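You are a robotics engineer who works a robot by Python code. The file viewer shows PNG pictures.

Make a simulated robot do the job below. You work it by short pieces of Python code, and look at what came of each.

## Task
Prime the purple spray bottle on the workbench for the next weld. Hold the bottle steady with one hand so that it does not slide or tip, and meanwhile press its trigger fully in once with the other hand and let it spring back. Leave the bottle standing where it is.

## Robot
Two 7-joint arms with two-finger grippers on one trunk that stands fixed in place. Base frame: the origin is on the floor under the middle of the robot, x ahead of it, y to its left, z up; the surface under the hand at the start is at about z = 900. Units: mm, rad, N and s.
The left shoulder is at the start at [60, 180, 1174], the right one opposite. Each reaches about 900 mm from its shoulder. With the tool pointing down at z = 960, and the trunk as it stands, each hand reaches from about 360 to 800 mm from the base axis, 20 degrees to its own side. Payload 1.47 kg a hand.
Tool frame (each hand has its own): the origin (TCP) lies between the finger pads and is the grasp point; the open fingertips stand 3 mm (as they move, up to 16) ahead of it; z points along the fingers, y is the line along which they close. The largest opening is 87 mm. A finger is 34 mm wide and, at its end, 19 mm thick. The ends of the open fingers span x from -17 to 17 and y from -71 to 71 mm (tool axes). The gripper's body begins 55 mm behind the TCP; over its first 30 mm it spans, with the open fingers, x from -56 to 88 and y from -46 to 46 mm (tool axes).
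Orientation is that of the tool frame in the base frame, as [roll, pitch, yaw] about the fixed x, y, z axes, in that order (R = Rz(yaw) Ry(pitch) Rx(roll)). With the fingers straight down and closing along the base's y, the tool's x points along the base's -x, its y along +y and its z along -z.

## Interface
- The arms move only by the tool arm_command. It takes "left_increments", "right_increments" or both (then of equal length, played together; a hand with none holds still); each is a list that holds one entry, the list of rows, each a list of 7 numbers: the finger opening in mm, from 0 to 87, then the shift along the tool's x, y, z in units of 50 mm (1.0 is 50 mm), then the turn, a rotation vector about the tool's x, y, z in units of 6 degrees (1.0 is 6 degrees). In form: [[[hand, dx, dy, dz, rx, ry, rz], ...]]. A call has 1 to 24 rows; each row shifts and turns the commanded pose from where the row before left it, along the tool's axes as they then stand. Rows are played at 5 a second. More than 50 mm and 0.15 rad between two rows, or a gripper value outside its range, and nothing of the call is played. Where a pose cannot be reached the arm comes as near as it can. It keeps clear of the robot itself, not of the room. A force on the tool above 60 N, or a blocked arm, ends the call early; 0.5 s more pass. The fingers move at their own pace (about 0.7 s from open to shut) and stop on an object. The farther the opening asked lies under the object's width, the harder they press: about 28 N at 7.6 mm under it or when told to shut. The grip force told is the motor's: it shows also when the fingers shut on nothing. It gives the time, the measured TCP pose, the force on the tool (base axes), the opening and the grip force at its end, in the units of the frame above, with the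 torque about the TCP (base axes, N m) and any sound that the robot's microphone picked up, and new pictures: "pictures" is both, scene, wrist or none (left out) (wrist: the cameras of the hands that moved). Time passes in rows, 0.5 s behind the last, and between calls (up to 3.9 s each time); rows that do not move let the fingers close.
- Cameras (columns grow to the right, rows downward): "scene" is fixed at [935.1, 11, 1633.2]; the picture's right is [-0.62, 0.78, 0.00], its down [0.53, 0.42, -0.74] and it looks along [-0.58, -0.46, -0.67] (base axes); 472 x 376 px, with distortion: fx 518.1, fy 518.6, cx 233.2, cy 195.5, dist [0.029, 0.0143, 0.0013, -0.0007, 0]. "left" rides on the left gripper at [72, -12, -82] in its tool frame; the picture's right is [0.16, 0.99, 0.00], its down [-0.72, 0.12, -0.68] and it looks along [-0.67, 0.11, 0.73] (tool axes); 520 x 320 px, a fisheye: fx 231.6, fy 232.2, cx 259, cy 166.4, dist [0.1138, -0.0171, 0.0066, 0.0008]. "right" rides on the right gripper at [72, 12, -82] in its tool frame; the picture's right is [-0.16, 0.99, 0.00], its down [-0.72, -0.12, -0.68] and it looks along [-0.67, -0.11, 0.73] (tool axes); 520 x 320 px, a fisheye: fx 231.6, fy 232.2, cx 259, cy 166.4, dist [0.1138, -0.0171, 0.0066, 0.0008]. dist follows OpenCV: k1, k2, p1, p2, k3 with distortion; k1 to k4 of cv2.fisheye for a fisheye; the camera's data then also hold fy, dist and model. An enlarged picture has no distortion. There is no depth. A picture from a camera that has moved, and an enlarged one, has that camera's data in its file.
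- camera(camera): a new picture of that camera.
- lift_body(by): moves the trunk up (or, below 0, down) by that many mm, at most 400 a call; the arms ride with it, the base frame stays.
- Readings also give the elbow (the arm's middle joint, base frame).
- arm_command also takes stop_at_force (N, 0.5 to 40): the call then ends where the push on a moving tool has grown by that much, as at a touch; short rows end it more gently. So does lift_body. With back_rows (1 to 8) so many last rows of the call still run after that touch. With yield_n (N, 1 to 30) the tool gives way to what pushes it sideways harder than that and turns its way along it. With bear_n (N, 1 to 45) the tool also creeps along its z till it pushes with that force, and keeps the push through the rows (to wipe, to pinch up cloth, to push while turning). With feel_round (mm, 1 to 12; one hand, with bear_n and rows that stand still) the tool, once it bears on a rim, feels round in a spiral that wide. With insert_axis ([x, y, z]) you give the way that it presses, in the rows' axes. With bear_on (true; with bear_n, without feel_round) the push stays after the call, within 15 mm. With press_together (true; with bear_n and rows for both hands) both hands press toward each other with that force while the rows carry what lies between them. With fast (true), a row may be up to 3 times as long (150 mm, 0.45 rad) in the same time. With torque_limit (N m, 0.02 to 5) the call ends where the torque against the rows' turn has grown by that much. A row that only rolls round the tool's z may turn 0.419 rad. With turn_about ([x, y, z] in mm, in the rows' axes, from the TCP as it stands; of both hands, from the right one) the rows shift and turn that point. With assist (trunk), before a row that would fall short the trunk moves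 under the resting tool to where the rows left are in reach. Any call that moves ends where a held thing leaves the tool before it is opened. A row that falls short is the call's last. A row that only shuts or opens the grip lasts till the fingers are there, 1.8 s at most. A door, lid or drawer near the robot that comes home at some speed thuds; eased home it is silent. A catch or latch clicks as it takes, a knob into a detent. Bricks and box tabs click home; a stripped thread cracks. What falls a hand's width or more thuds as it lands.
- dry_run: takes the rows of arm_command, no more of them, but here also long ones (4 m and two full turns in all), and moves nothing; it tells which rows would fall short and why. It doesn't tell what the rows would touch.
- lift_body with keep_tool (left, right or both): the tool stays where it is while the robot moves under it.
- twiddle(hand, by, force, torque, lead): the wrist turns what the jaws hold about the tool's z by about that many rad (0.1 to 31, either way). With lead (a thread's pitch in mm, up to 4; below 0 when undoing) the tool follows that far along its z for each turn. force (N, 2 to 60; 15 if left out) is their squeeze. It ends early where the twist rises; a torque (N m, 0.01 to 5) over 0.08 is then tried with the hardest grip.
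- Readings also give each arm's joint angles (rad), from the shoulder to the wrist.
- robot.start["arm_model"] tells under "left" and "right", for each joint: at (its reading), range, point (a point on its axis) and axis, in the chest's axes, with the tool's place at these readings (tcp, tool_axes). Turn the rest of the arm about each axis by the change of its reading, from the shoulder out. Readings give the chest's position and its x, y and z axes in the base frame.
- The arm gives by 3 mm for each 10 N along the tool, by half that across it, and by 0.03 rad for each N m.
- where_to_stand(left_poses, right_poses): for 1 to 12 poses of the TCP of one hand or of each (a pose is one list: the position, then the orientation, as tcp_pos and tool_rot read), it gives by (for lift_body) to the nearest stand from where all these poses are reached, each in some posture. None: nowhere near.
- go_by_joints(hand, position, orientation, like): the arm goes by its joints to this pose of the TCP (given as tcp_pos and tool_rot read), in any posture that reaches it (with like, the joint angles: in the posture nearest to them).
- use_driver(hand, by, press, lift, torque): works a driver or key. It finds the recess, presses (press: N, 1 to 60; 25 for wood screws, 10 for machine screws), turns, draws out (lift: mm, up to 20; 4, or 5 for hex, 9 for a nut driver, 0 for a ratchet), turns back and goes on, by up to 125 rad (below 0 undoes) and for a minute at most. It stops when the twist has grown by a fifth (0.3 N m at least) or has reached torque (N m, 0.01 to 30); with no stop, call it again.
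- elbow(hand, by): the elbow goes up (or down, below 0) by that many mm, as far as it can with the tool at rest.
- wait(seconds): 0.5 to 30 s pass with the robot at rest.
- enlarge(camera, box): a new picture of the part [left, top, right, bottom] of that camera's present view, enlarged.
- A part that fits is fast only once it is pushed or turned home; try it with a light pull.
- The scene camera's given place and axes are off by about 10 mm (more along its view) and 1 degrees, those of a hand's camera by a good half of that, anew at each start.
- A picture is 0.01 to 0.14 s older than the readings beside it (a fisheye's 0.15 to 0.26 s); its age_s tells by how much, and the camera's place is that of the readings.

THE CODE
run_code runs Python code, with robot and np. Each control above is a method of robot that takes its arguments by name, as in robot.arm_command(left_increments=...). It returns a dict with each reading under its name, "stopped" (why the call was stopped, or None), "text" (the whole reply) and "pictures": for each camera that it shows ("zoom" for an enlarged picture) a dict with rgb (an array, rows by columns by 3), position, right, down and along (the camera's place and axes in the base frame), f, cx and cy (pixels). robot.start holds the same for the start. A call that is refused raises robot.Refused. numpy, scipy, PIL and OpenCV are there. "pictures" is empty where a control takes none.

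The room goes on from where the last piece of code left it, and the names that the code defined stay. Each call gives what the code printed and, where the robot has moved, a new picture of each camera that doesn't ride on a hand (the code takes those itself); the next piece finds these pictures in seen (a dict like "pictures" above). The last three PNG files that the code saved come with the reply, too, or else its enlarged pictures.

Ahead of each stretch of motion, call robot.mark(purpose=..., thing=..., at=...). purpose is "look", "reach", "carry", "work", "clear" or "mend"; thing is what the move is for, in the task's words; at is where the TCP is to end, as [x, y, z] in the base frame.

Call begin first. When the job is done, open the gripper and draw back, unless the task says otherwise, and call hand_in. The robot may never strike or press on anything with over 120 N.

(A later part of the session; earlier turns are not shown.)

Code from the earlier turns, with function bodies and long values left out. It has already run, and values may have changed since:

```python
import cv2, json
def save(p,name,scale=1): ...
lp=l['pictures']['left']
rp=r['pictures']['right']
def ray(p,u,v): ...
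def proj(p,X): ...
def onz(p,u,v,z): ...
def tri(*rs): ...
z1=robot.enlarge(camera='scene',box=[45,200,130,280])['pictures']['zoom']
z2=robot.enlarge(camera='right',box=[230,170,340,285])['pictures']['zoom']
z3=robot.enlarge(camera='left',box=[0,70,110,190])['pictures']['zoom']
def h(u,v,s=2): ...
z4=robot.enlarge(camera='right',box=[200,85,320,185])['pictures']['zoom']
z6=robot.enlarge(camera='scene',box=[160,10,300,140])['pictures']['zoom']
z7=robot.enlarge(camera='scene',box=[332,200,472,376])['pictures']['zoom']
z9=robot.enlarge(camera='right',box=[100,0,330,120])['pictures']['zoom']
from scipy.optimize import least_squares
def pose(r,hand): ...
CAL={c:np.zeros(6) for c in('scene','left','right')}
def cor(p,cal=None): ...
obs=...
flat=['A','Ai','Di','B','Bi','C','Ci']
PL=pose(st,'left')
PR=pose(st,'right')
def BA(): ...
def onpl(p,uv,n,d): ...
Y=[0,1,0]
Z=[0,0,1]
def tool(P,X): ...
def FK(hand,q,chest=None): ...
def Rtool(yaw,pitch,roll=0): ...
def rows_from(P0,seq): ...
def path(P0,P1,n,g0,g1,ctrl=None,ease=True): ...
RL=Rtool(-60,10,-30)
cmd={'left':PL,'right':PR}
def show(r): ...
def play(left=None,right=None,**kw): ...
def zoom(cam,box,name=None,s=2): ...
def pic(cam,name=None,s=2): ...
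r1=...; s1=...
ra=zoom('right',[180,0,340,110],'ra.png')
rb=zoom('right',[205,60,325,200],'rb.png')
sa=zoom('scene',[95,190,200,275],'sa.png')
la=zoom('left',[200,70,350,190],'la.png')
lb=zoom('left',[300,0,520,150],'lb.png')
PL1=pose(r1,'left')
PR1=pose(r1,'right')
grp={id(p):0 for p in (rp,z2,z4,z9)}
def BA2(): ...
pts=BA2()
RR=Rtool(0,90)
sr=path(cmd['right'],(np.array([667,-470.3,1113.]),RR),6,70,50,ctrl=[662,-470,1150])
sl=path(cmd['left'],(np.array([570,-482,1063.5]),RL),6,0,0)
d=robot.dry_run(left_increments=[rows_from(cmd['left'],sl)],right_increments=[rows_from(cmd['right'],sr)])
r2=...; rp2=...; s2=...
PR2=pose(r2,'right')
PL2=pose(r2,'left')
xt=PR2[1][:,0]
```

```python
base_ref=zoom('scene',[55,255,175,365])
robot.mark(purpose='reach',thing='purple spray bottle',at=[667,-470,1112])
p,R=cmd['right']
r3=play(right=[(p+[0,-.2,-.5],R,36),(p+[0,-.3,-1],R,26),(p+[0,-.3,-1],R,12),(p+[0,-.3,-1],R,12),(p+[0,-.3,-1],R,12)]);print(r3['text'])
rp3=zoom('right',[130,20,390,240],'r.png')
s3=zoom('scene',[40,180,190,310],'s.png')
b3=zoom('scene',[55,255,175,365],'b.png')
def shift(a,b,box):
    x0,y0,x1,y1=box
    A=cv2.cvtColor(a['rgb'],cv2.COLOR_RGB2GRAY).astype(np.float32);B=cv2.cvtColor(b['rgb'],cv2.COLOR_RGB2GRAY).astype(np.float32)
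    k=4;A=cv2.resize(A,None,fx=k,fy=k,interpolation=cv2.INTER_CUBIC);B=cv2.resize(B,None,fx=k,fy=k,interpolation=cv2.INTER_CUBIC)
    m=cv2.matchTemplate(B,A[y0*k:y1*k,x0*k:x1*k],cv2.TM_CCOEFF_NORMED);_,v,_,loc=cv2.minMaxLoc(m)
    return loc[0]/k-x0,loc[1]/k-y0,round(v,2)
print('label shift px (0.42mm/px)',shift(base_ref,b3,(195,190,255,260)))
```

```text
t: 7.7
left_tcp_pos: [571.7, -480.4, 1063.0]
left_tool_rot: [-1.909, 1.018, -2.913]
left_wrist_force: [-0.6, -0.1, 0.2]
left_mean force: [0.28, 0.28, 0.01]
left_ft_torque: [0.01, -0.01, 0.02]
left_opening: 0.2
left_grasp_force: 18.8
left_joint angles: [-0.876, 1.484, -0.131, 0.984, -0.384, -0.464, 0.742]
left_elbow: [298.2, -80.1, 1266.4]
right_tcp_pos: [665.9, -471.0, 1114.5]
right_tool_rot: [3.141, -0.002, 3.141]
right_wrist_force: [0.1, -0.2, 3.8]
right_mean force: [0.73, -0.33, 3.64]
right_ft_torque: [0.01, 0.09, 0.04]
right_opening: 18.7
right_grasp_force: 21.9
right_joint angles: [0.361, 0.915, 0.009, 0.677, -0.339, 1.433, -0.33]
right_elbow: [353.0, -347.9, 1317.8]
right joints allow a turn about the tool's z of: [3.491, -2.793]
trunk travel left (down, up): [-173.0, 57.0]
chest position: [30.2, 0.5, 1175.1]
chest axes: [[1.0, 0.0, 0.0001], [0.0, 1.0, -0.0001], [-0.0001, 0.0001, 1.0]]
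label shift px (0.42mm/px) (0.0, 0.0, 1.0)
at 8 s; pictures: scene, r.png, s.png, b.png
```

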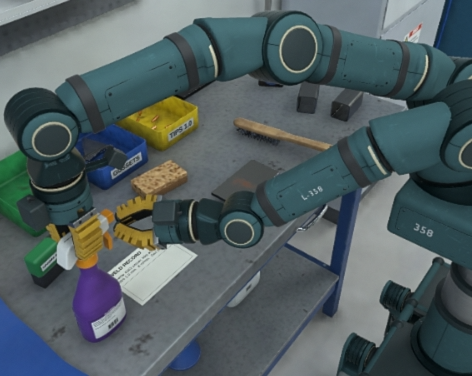

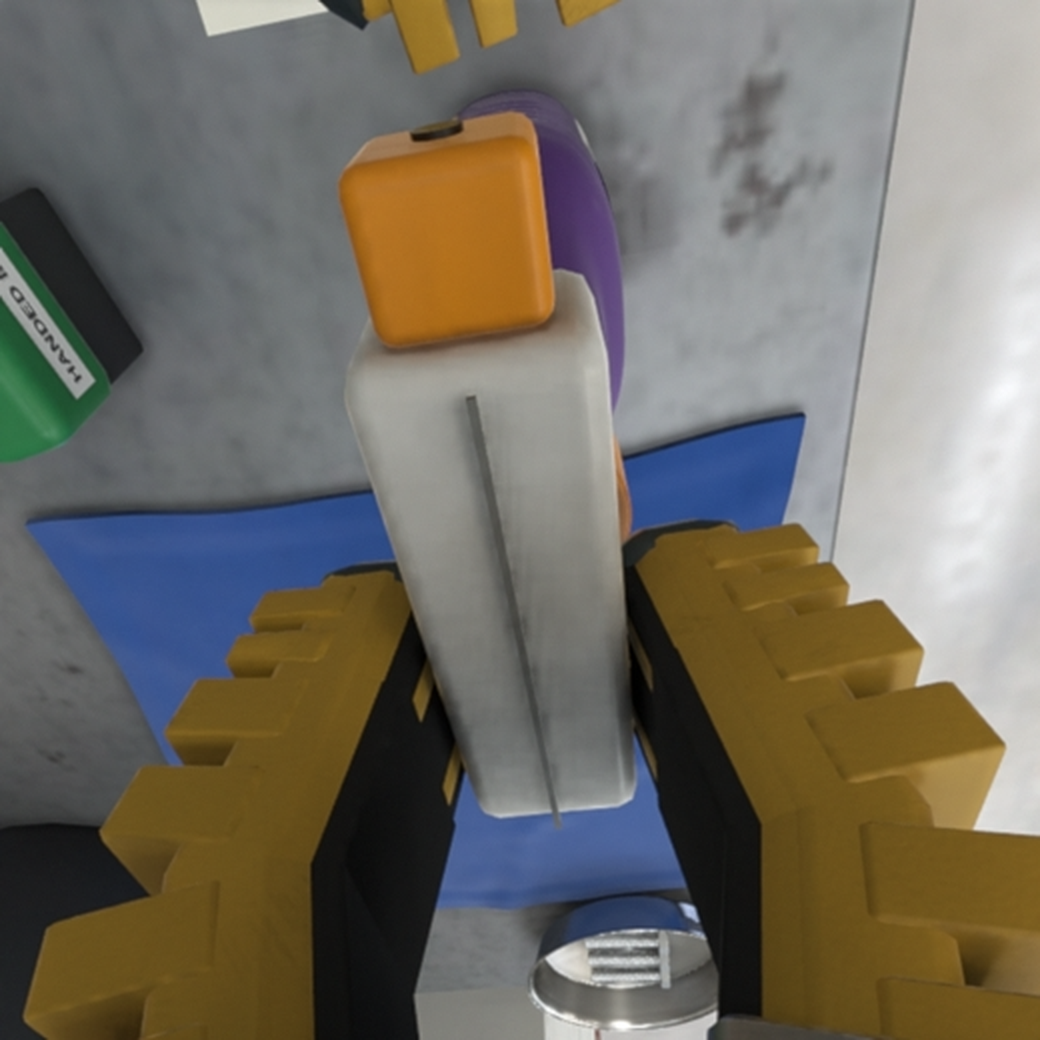

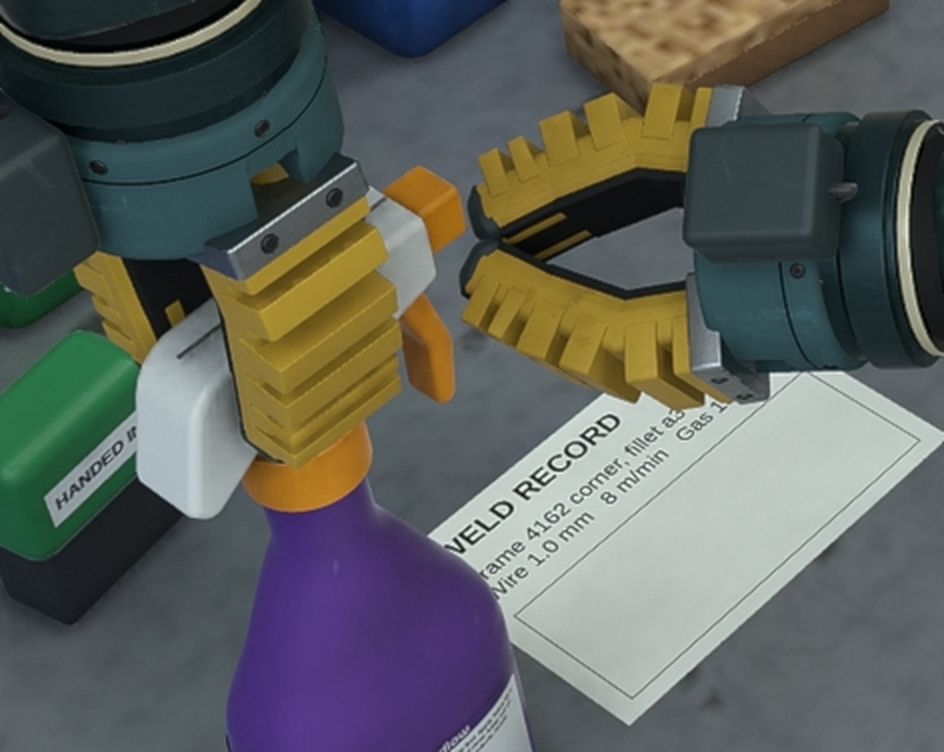

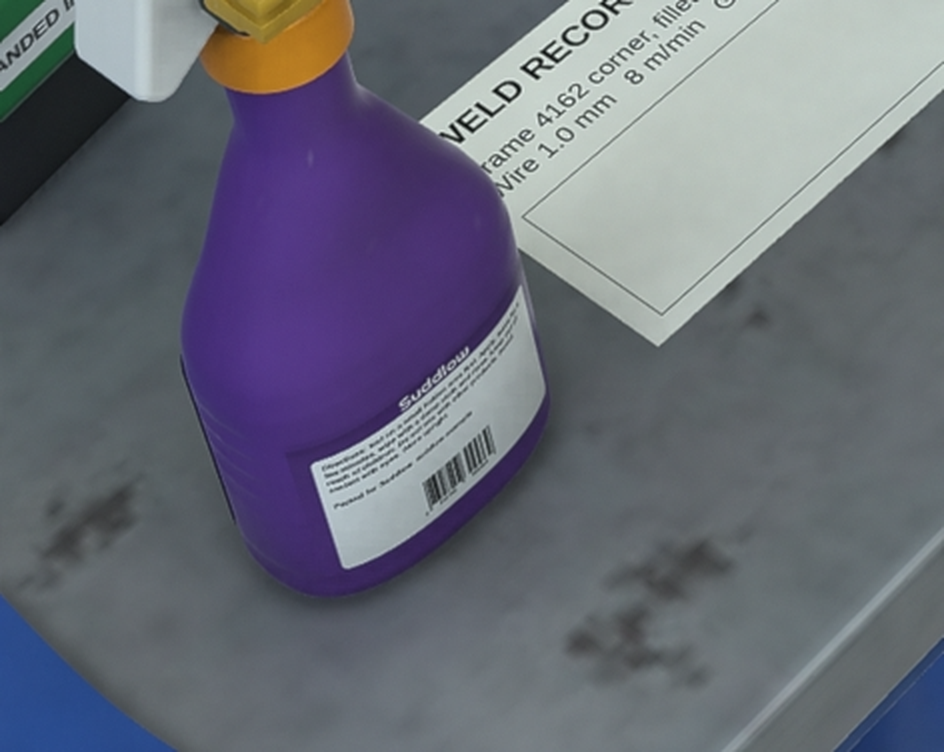

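```python
t_ref=zoom('scene',[65,205,140,280])
robot.mark(purpose='work',thing='trigger of the purple spray bottle',at=[606,-482,1064])
pr,Rr=cmd['right'];pl,Rl=cmd['left']
dx=[3,7,11,14.5,18,21.5,25,28,28,28]
sl=[(pl+[d,0,d/28*0.8],Rl,0) for d in dx]
sr=[(pr+[0,0,-min(3,1.2*(i+1))],Rr,0) for i in range(len(dx))]
r4=play(left=sl,right=sr,stop_at_force=15);print(r4['text'])
t4=zoom('scene',[65,205,140,280],'t.png')
rp4=zoom('right',[130,20,390,240],'r.png')
b4=zoom('scene',[55,255,175,365]);save(t_ref,'tref.png',2)
print('label shift px (0.42mm/px)',shift(base_ref,b4,(195,190,255,260)))
```

```text
t: 9.9
left_tcp_pos: [596.3, -480.0, 1062.2]
left_tool_rot: [-1.917, 1.013, -2.916]
left_wrist_force: [-7.0, 2.0, -1.7]
left_mean force: [-7.54, 2.6, -2.26]
left_ft_torque: [-0.02, 0.08, 0.09]
left_opening: 0.2
left_grasp_force: 18.5
left_joint angles: [-0.813, 1.539, -0.075, 0.843, -0.525, -0.386, 0.817]
left_elbow: [311.6, -75.7, 1242.1]
right_tcp_pos: [666.0, -471.0, 1114.8]
right_tool_rot: [-3.137, 0.003, -3.139]
right_wrist_force: [5.0, -2.4, 9.1]
right_mean force: [6.05, -2.27, 8.16]
right_ft_torque: [0.03, 0.21, 0.09]
right_opening: 17.1
right_grasp_force: 29.2
right_joint angles: [0.36, 0.913, 0.007, 0.681, -0.342, 1.428, -0.33]
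right_elbow: [353.0, -347.9, 1317.8]
left joints allow a turn about the tool's z of: [5.236, -5.236]
right joints allow a turn about the tool's z of: [3.491, -2.793]
trunk travel left (down, up): [-173.0, 57.0]
chest position: [29.5, 0.6, 1174.3]
chest axes: [[1.0, 0.0, 0.0005], [0.0, 1.0, -0.0003], [-0.0005, 0.0003, 1.0]]
heard: click
label shift px (0.42mm/px) (0.25, 0.0, 0.99)
at 10 s; pictures: scene, t.png, r.png, tref.png
```

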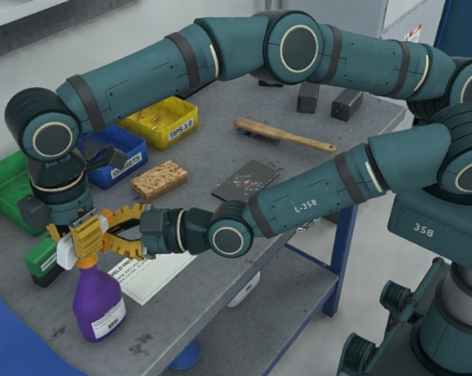

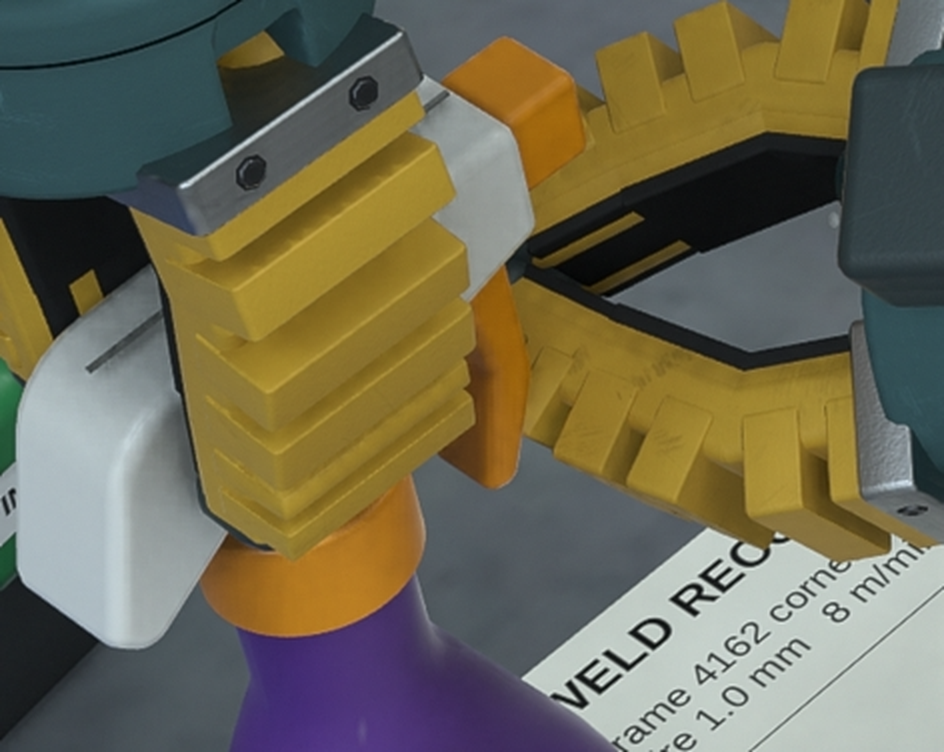

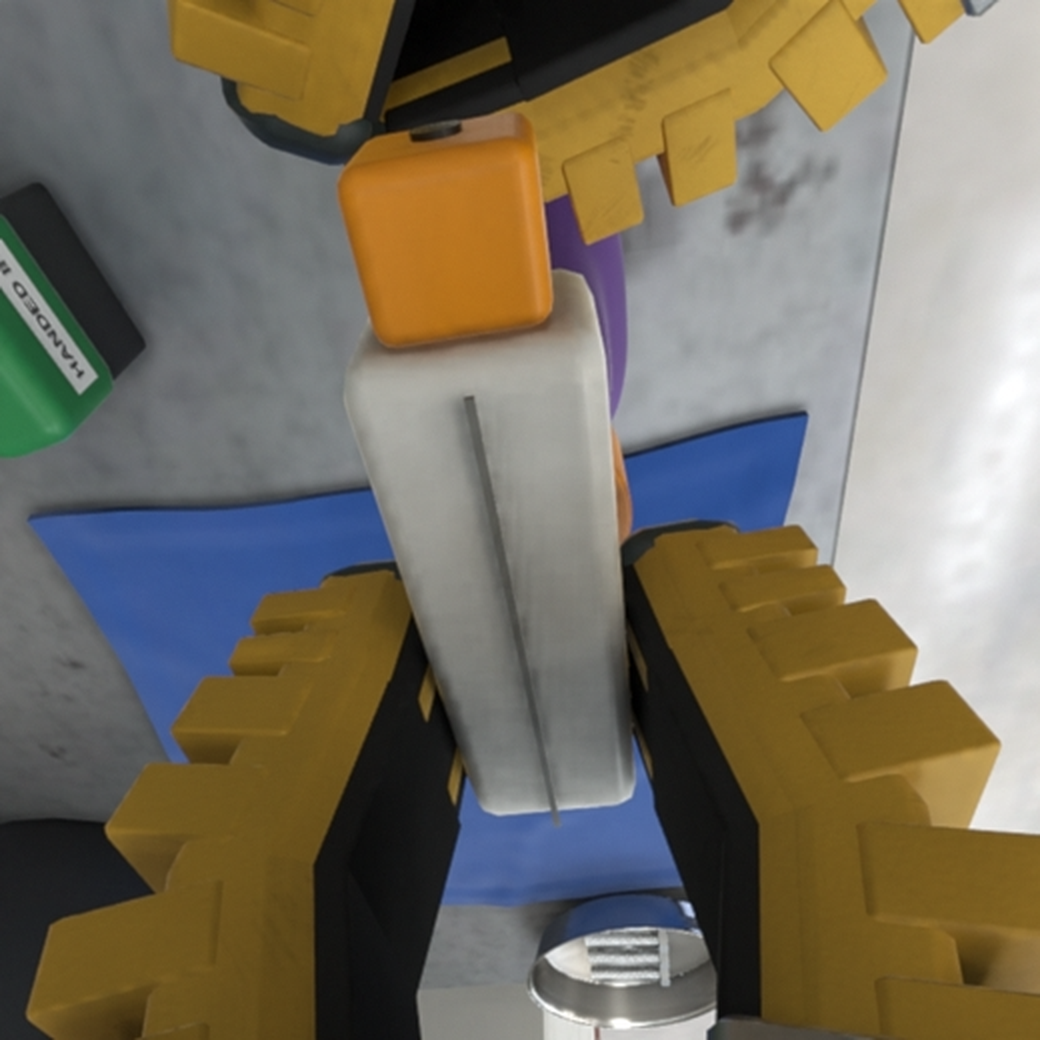

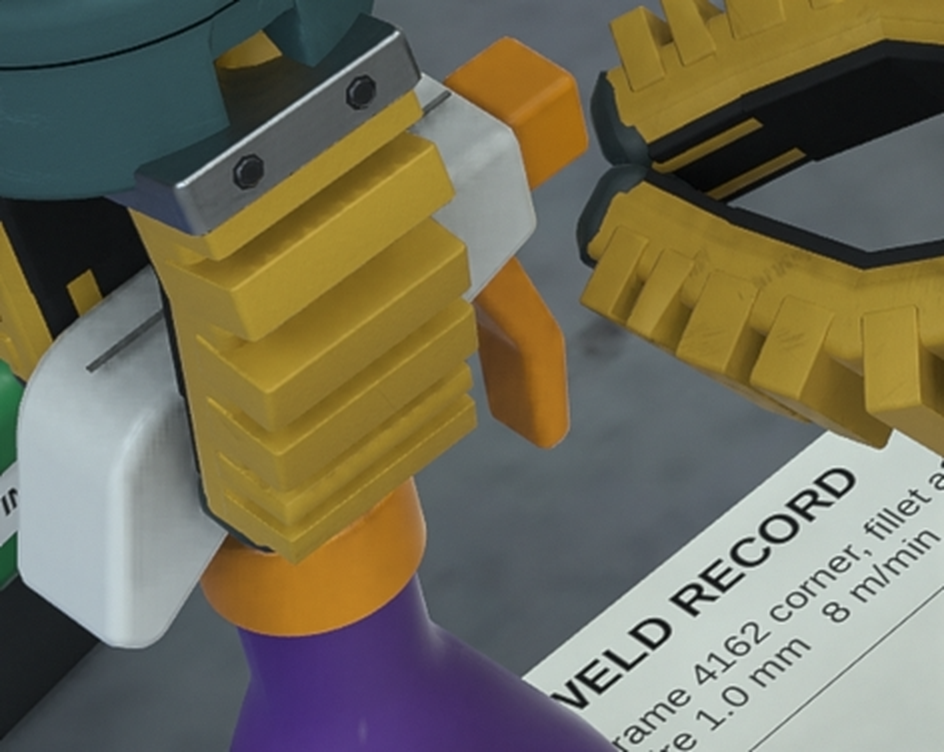

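```python
print('tip rest',onpl(t_ref,h(568,432),Y,-463.1),'now',onpl(t4,h(516,476),Y,-463.1))
robot.mark(purpose='work',thing='trigger of the purple spray bottle',at=[603,-482,1064])
pl,Rl=cmd['left']
r5=play(left=[(pl+[d,0,d*0.15],Rl,0) for d in (1.2,2.4,3.5,4.5,4.5,4.5)],stop_at_force=9);print(r5['text'])
t5=zoom('scene',[65,205,140,280],'t.png')
b5=zoom('scene',[55,255,175,365])
print('label shift px (0.42mm/px)',shift(base_ref,b5,(195,190,255,260)),'head',shift(t_ref,t5,(5,230,110,335)),shift(t_ref,t4,(5,230,110,335)),'tip',shift(t4,t5,(232,222,266,252)))
```

```text
tip rest [ 616.257 -463.1   1057.364] now [ 626.975 -463.1   1056.695]
t: 11.3
left_tcp_pos: [599.7, -480.1, 1063.0]
left_tool_rot: [-1.91, 1.013, -2.912]
left_wrist_force: [-8.3, 2.3, -0.8]
left_mean force: [-8.19, 2.75, -1.24]
left_ft_torque: [-0.02, 0.06, 0.1]
left_opening: 0.2
left_grasp_force: 18.3
left_joint angles: [-0.805, 1.55, -0.065, 0.817, -0.552, -0.375, 0.831]
left_elbow: [316.1, -77.4, 1238.1]
right_tcp_pos: [666.1, -471.0, 1114.8]
right_tool_rot: [-3.137, 0.003, -3.137]
right_wrist_force: [6.0, -1.9, 7.9]
right_mean force: [6.12, -2.44, 8.1]
right_ft_torque: [-0.04, 0.13, 0.08]
right_opening: 16.8
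right_grasp_force: 29.3
right_joint angles: [0.36, 0.913, 0.007, 0.681, -0.342, 1.428, -0.33]
right_elbow: [353.0, -347.9, 1317.8]
left joints allow a turn about the tool's z of: [5.236, -5.236]
trunk travel left (down, up): [-173.0, 57.0]
chest position: [29.4, 0.7, 1174.3]
chest axes: [[1.0, 0.0, 0.0006], [0.0, 1.0, -0.0004], [-0.0006, 0.0004, 1.0]]
label shift px (0.42mm/px) (0.25, 0.0, 0.99) head (-0.5, 0.5, 1.0) (-0.25, 0.25, 1.0) tip (-10.25, 6.75, 0.96)
at 11 s; pictures: scene, t.png
```

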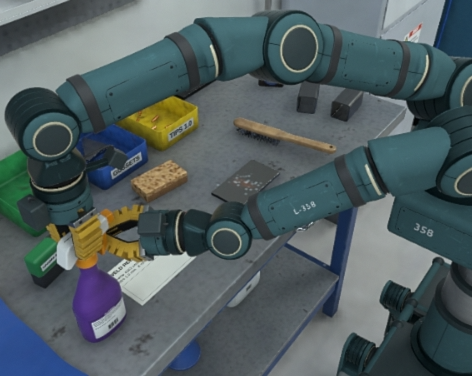

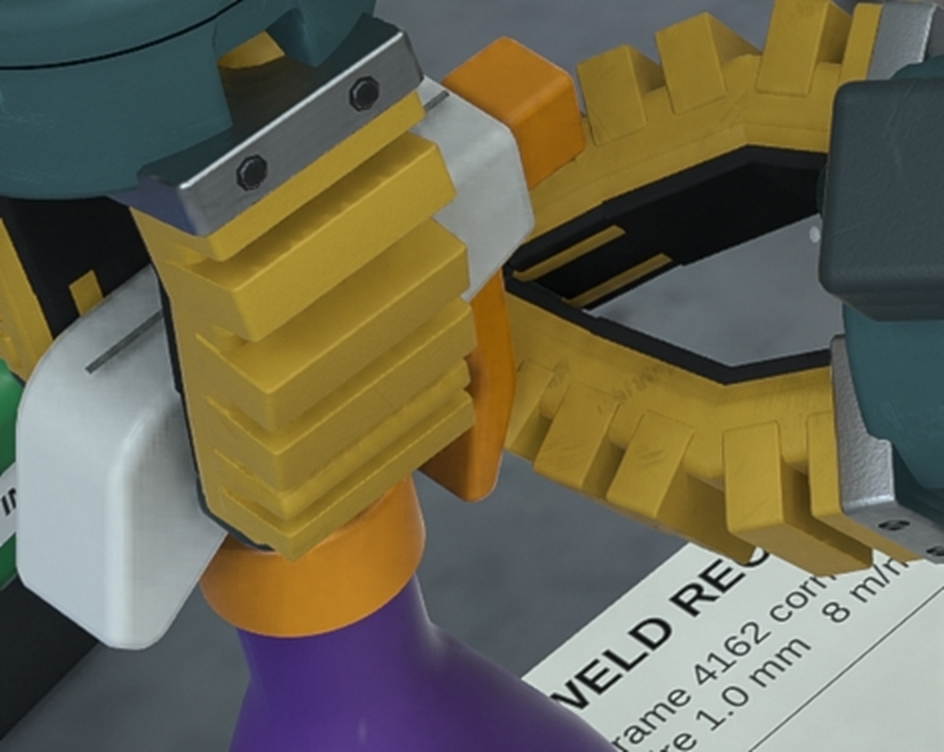

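```python
robot.mark(purpose='work',thing='trigger of the purple spray bottle',at=[608,-482,1065])
pl,Rl=cmd['left']
r6=play(left=[(pl+[d,0,d*0.15],Rl,0) for d in (1,2,3,4,5,6,7,7,7)],stop_at_force=5);print(r6['text'],r6['stopped'])
t6=zoom('scene',[65,205,140,280],'t.png')
b6=zoom('scene',[55,255,175,365])
print('label shift px (0.42mm/px)',shift(base_ref,b6,(195,190,255,260)),'head',shift(t_ref,t6,(5,230,110,335)),'tip',shift(t5,t6,(224,230,256,258)))
```

```text
t: 13.0
left_tcp_pos: [600.4, -480.8, 1063.4]
left_tool_rot: [-1.919, 1.012, -2.92]
left_wrist_force: [-7.1, 1.6, -0.4]
left_ft_torque: [-0.01, -0.01, 0.06]
left_opening: 0.2
left_grasp_force: 17.9
left_joint angles: [-0.803, 1.552, -0.059, 0.813, -0.56, -0.365, 0.834]
left_elbow: [316.1, -77.4, 1238.1]
right_tcp_pos: [668.6, -470.9, 1115.0]
right_tool_rot: [-3.135, 0.011, -3.132]
right_wrist_force: [6.3, -1.7, 1.4]
right_ft_torque: [0.04, -0.01, 0.15]
right_opening: 15.4
right_grasp_force: 27.7
right_joint angles: [0.36, 0.915, 0.01, 0.674, -0.34, 1.422, -0.339]
right_elbow: [351.3, -349.8, 1314.2]
left joints allow a turn about the tool's z of: [5.236, -5.236]
trunk travel left (down, up): [-174.0, 56.0]
chest position: [29.9, 0.4, 1174.3]
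chest axes: [[1.0, 0.0, 0.0001], [0.0, 1.0, -0.0001], [-0.0001, 0.0001, 1.0]]
stopped in row 6 (left hand): the force on the tool changed by as much as was asked; the commanded pose now lies on the row's line, as far along as the tool got stopped in row 6 (left hand): the force on the tool changed by as much as was asked; the commanded pose now lies on the row's line, as far along as the tool got
label shift px (0.42mm/px) (-5.75, 3.75, 0.99) head (-5.0, 8.75, 0.93) tip (-2.0, 0.25, 0.98)
at 13 s; pictures: scene, t.png
```

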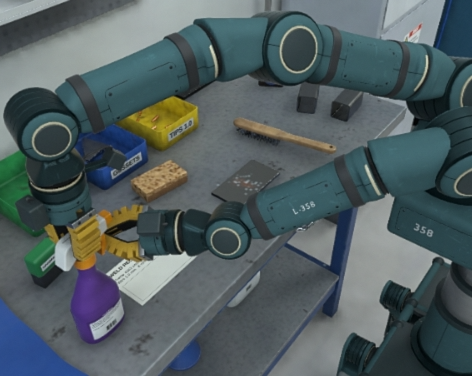

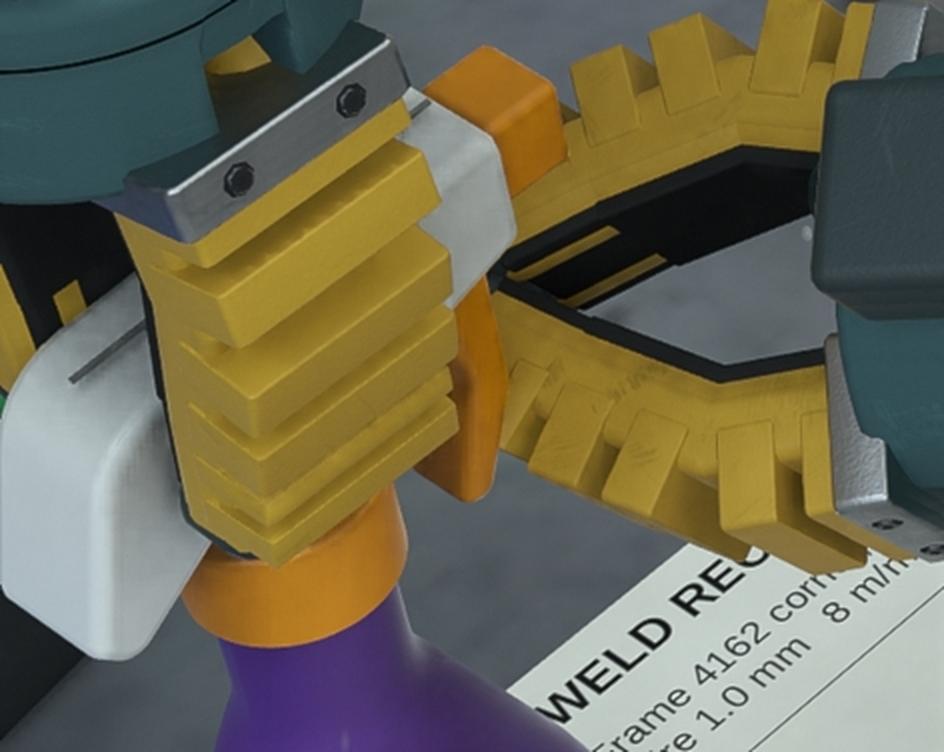

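```python
cmd['left']=(np.array(r6['left_tcp_pos']),RL);cmd['right']=(np.array(r6['right_tcp_pos']),RR)
robot.mark(purpose='clear',thing='trigger of the purple spray bottle',at=[560,-470,1065])
pl,Rl=cmd['left']
r7=play(left=[(pl+d,Rl,0) for d in ([-3,0,-.3],[-8,0,-.6],[-14,0,-.6],[-22,0,0],[-32,3,1],[-41,10,2])]);print(r7['text'])
t7=zoom('scene',[65,205,140,280],'t.png')
b7=zoom('scene',[55,255,175,365],'b.png')
rp7=zoom('right',[130,20,390,240],'r.png')
print('label shift px (0.42mm/px)',shift(base_ref,b7,(195,190,255,260)),'nozzle',shift(t_ref,t7,(232,15,292,100)),'tip',shift(t_ref,t7,(250,180,288,230)))
```

```text
t: 14.7
left_tcp_pos: [562.0, -473.0, 1067.2]
left_tool_rot: [-1.911, 1.025, -2.913]
left_wrist_force: [0.2, 0.3, 0.6]
left_ft_torque: [-0.03, 0.01, -0.01]
left_opening: 0.2
left_grasp_force: 18.6
left_joint angles: [-0.885, 1.44, -0.133, 1.077, -0.34, -0.51, 0.693]
left_elbow: [292.5, -79.8, 1282.6]
right_tcp_pos: [667.5, -470.2, 1115.4]
right_tool_rot: [-3.137, 0.015, -3.137]
right_wrist_force: [2.9, -0.4, 2.3]
right_ft_torque: [0.04, -0.19, 0.0]
right_opening: 15.5
right_grasp_force: 27.9
right_joint angles: [0.361, 0.908, 0.01, 0.688, -0.34, 1.414, -0.333]
right_elbow: [349.1, -349.8, 1318.7]
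left joints allow a turn about the tool's z of: [1.396, -4.887]
trunk travel left (down, up): [-174.0, 56.0]
chest position: [30.0, 0.4, 1174.3]
chest axes: [[1.0, 0.0, 0.0001], [0.0, 1.0, -0.0001], [-0.0001, 0.0001, 1.0]]
label shift px (0.42mm/px) (-5.75, 3.5, 0.99) nozzle (-7.25, 3.0, 0.99) tip (-7.75, 3.75, 0.98)
at 15 s; pictures: scene, t.png, b.png, r.png
```

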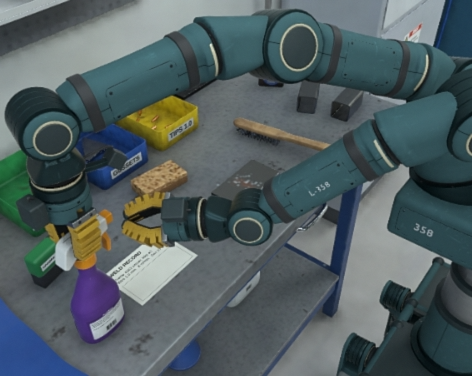

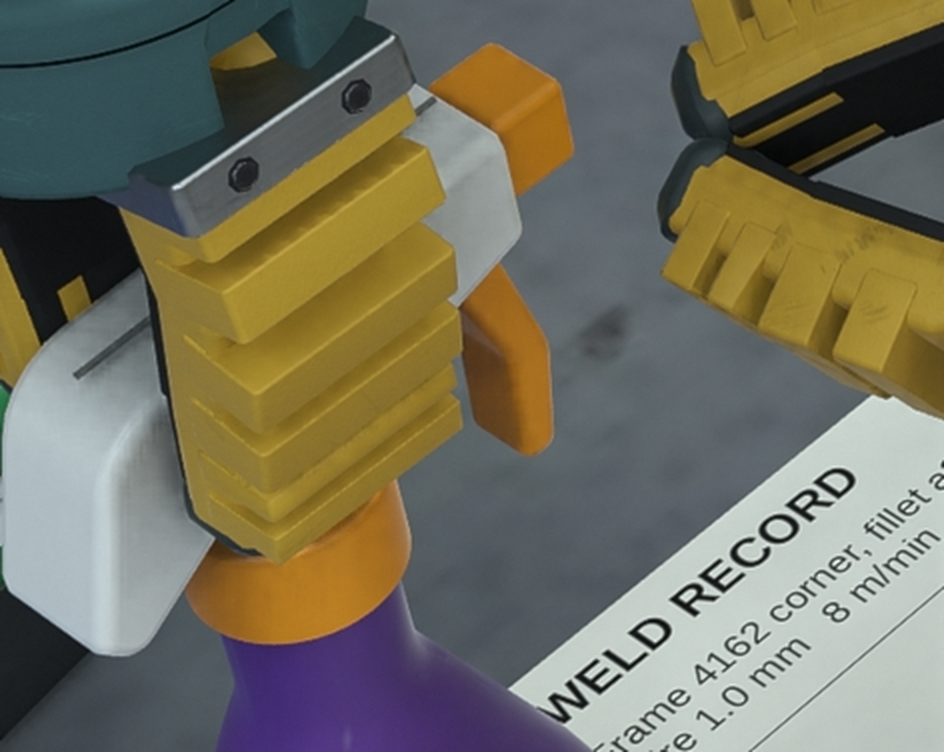

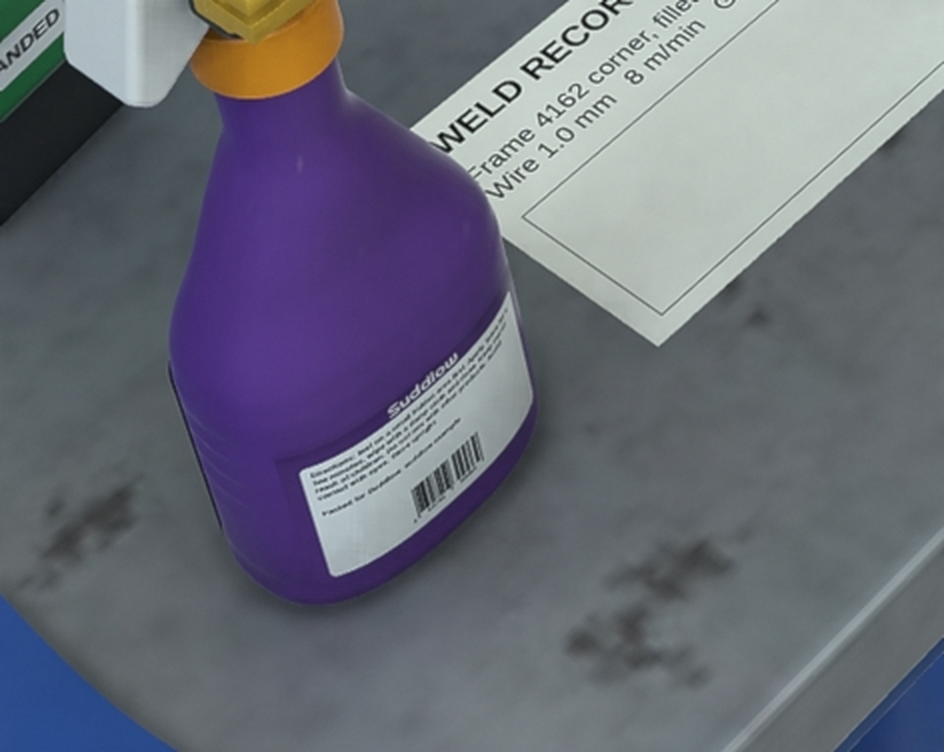

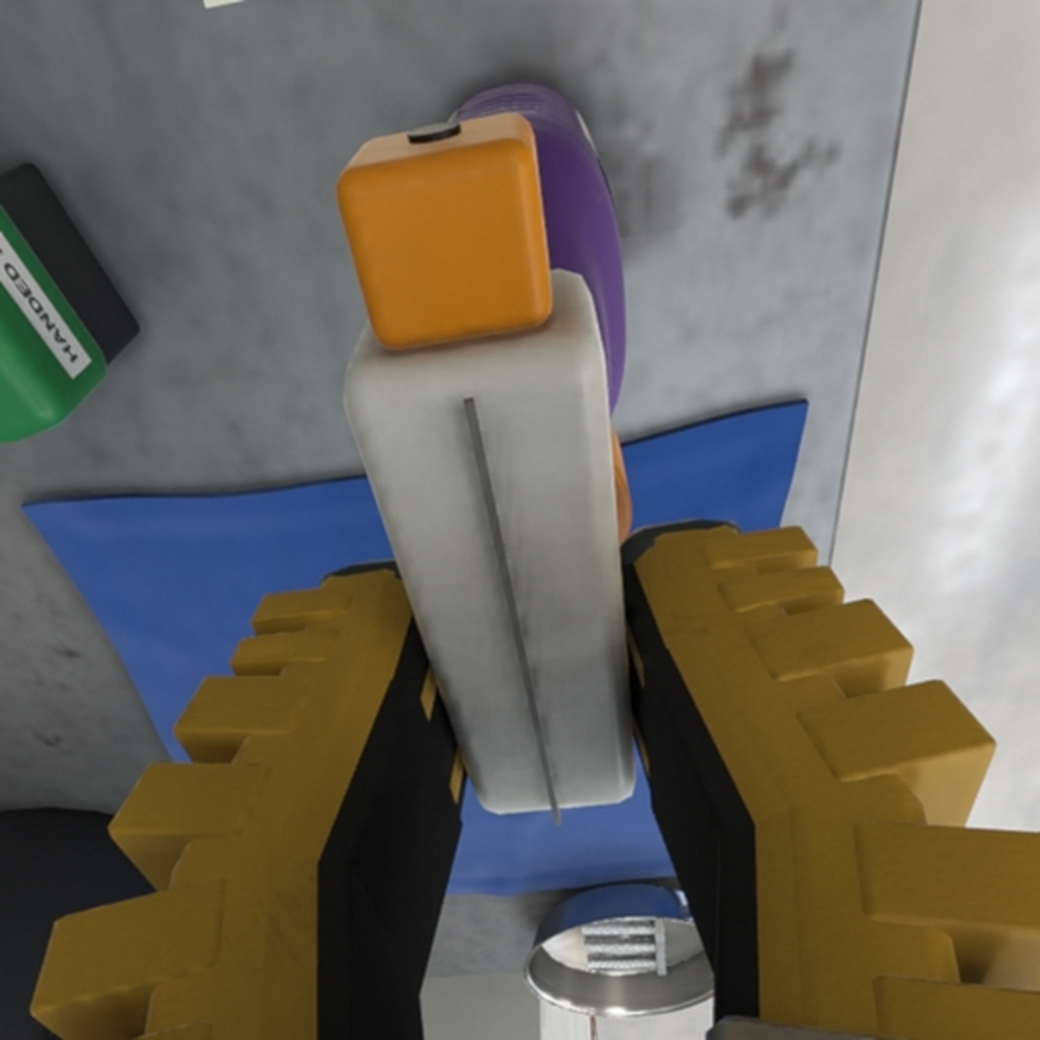

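```python
pr,Rr=cmd['right']
sr=[(pr,Rr,26),(pr,Rr,55),(pr,Rr,87)]+path((pr,Rr),(np.array([560,-470,1225.]),Rr),7,87,87,ctrl=[650,-470,1190])
sl=path(cmd['left'],(np.array([505,-290,1100.]),RL),10,0,0)
sl=[(p,R,0 if i<4 else 87) for i,(p,R,g) in enumerate(sl)]
d=robot.dry_run(left_increments=[rows_from(cmd['left'],sl)],right_increments=[rows_from(cmd['right'],sr)]);print(d['text'])
if 'every row is in reach' in d['text']:
    robot.mark(purpose='clear',thing='purple spray bottle',at=[560,-470,1225])
    r8=play(left=sl,right=sr);print(r8['text'])
    e1=zoom('scene',[30,190,180,350],'e1.png')
    b8=zoom('scene',[55,255,175,365]);e2=zoom('scene',[45,200,130,280],'e2.png')
    print('label',shift(base_ref,b8,(195,190,255,260)),'nozzle',shift(z1,e2,(290,38,362,115)),'tip',shift(z1,e2,(305,180,355,238)))
    pic('right','r.png')
```

```text
every row is in reach
t: 17.1
left_tcp_pos: [507.8, -290.6, 1100.4]
left_tool_rot: [-1.91, 1.024, -2.907]
left_wrist_force: [-0.5, 0.8, -0.6]
left_ft_torque: [0.0, 0.02, 0.01]
left_opening: 87.0
left_grasp_force: 0.1
left_joint angles: [-0.831, 0.991, -0.206, 1.904, -0.4, -0.913, 0.616]
left_elbow: [285.9, 14.9, 1416.5]
right_tcp_pos: [558.7, -469.6, 1221.4]
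right_tool_rot: [-3.139, 0.01, -3.136]
right_wrist_force: [-0.2, -0.1, 0.8]
right_ft_torque: [-0.02, 0.0, 0.03]
right_opening: 87.2
right_grasp_force: 0.0
right_joint angles: [0.368, 0.457, 0.007, 1.182, -0.337, 1.374, -0.325]
right_elbow: [239.2, -353.0, 1441.3]
left joints allow a turn about the tool's z of: [2.443, -4.887]
right joints allow a turn about the tool's z of: [4.014, -2.793]
trunk travel left (down, up): [-174.0, 56.0]
chest position: [30.0, 0.3, 1174.5]
chest axes: [[1.0, 0.0, 0.0001], [0.0, 1.0, 0.0], [-0.0001, 0.0, 1.0]]
label (-6.25, 4.0, 0.99) nozzle (-10.75, 4.75, 0.99) tip (-10.25, 5.0, 0.99)
at 17 s; pictures: scene, e1.png, e2.png, r.png
```

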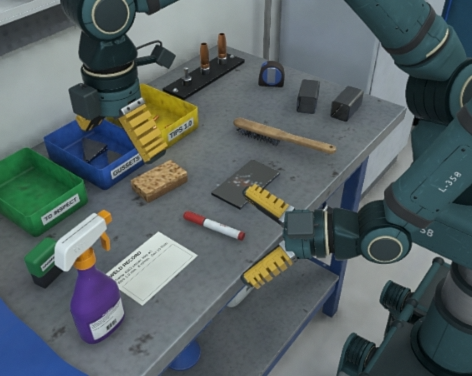

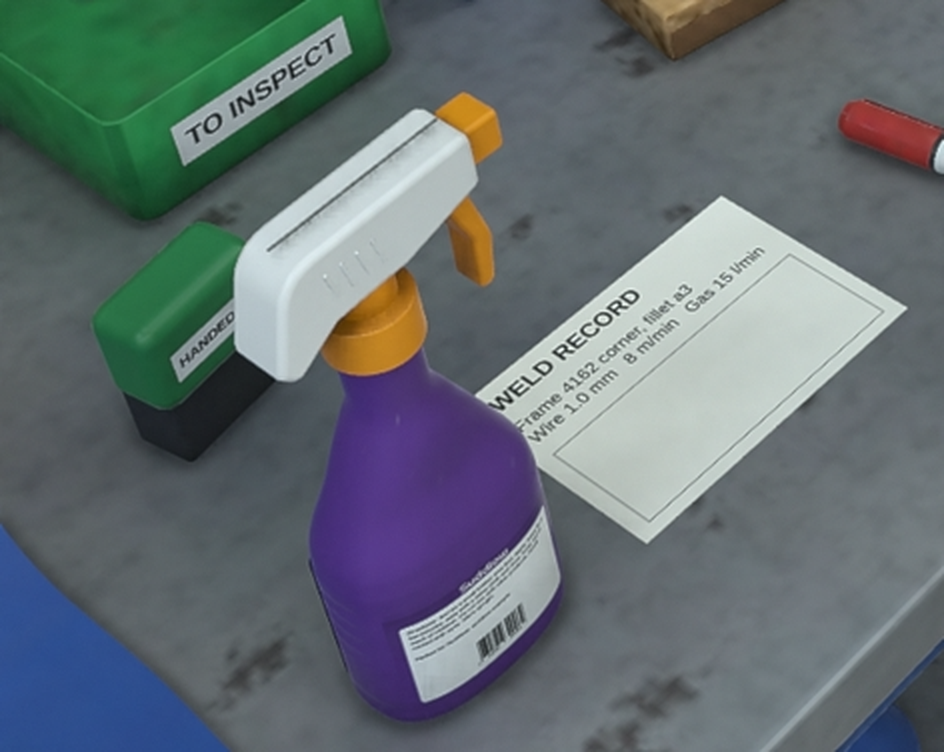

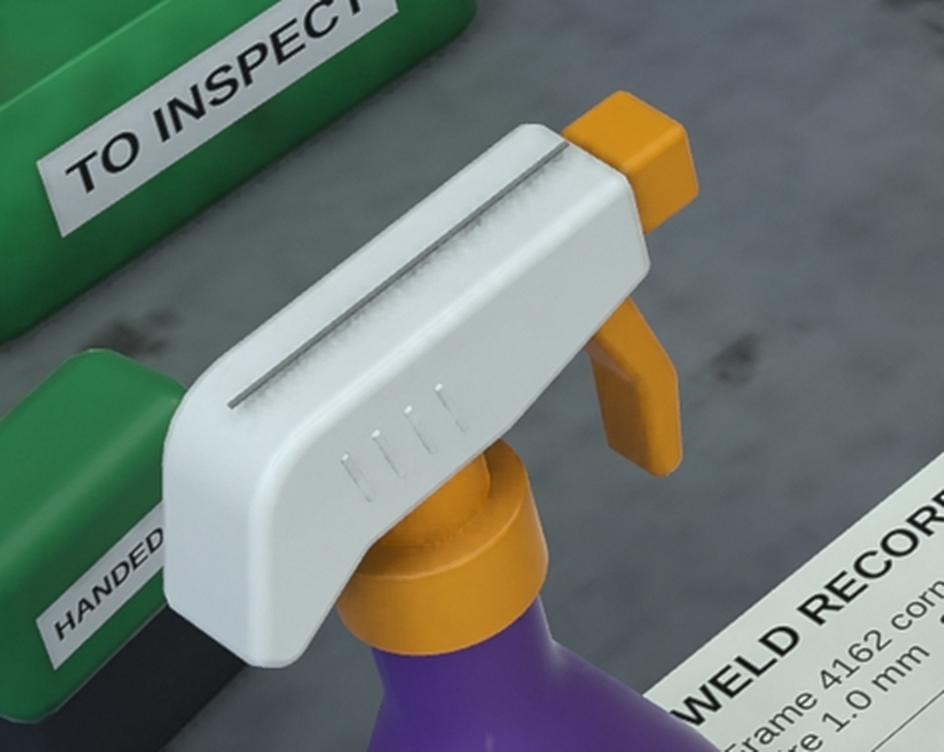

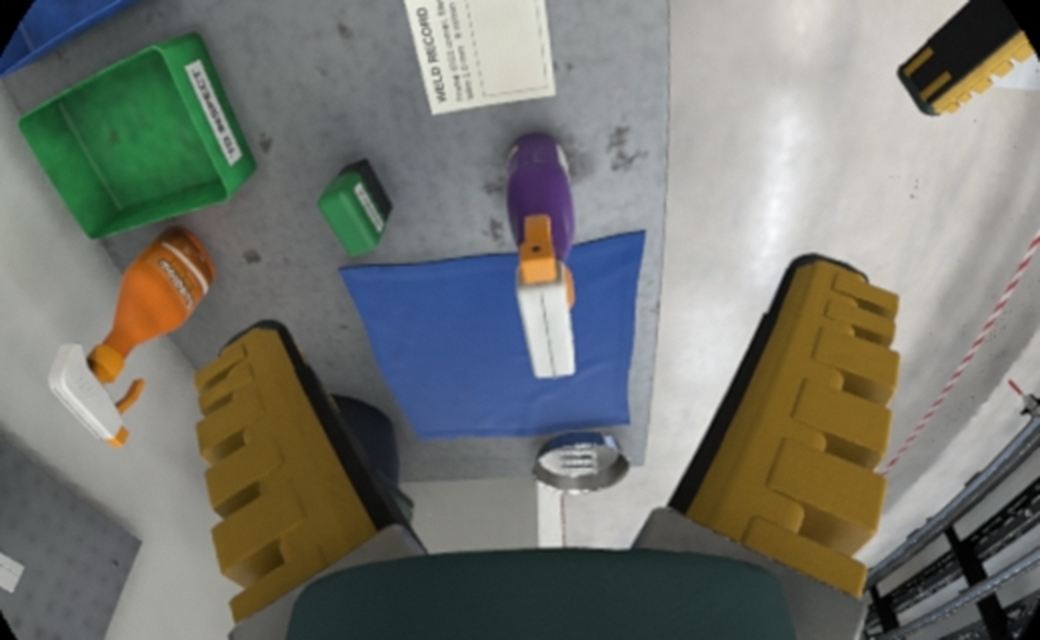

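Request:
hand_in()

```text
Handed in.
```

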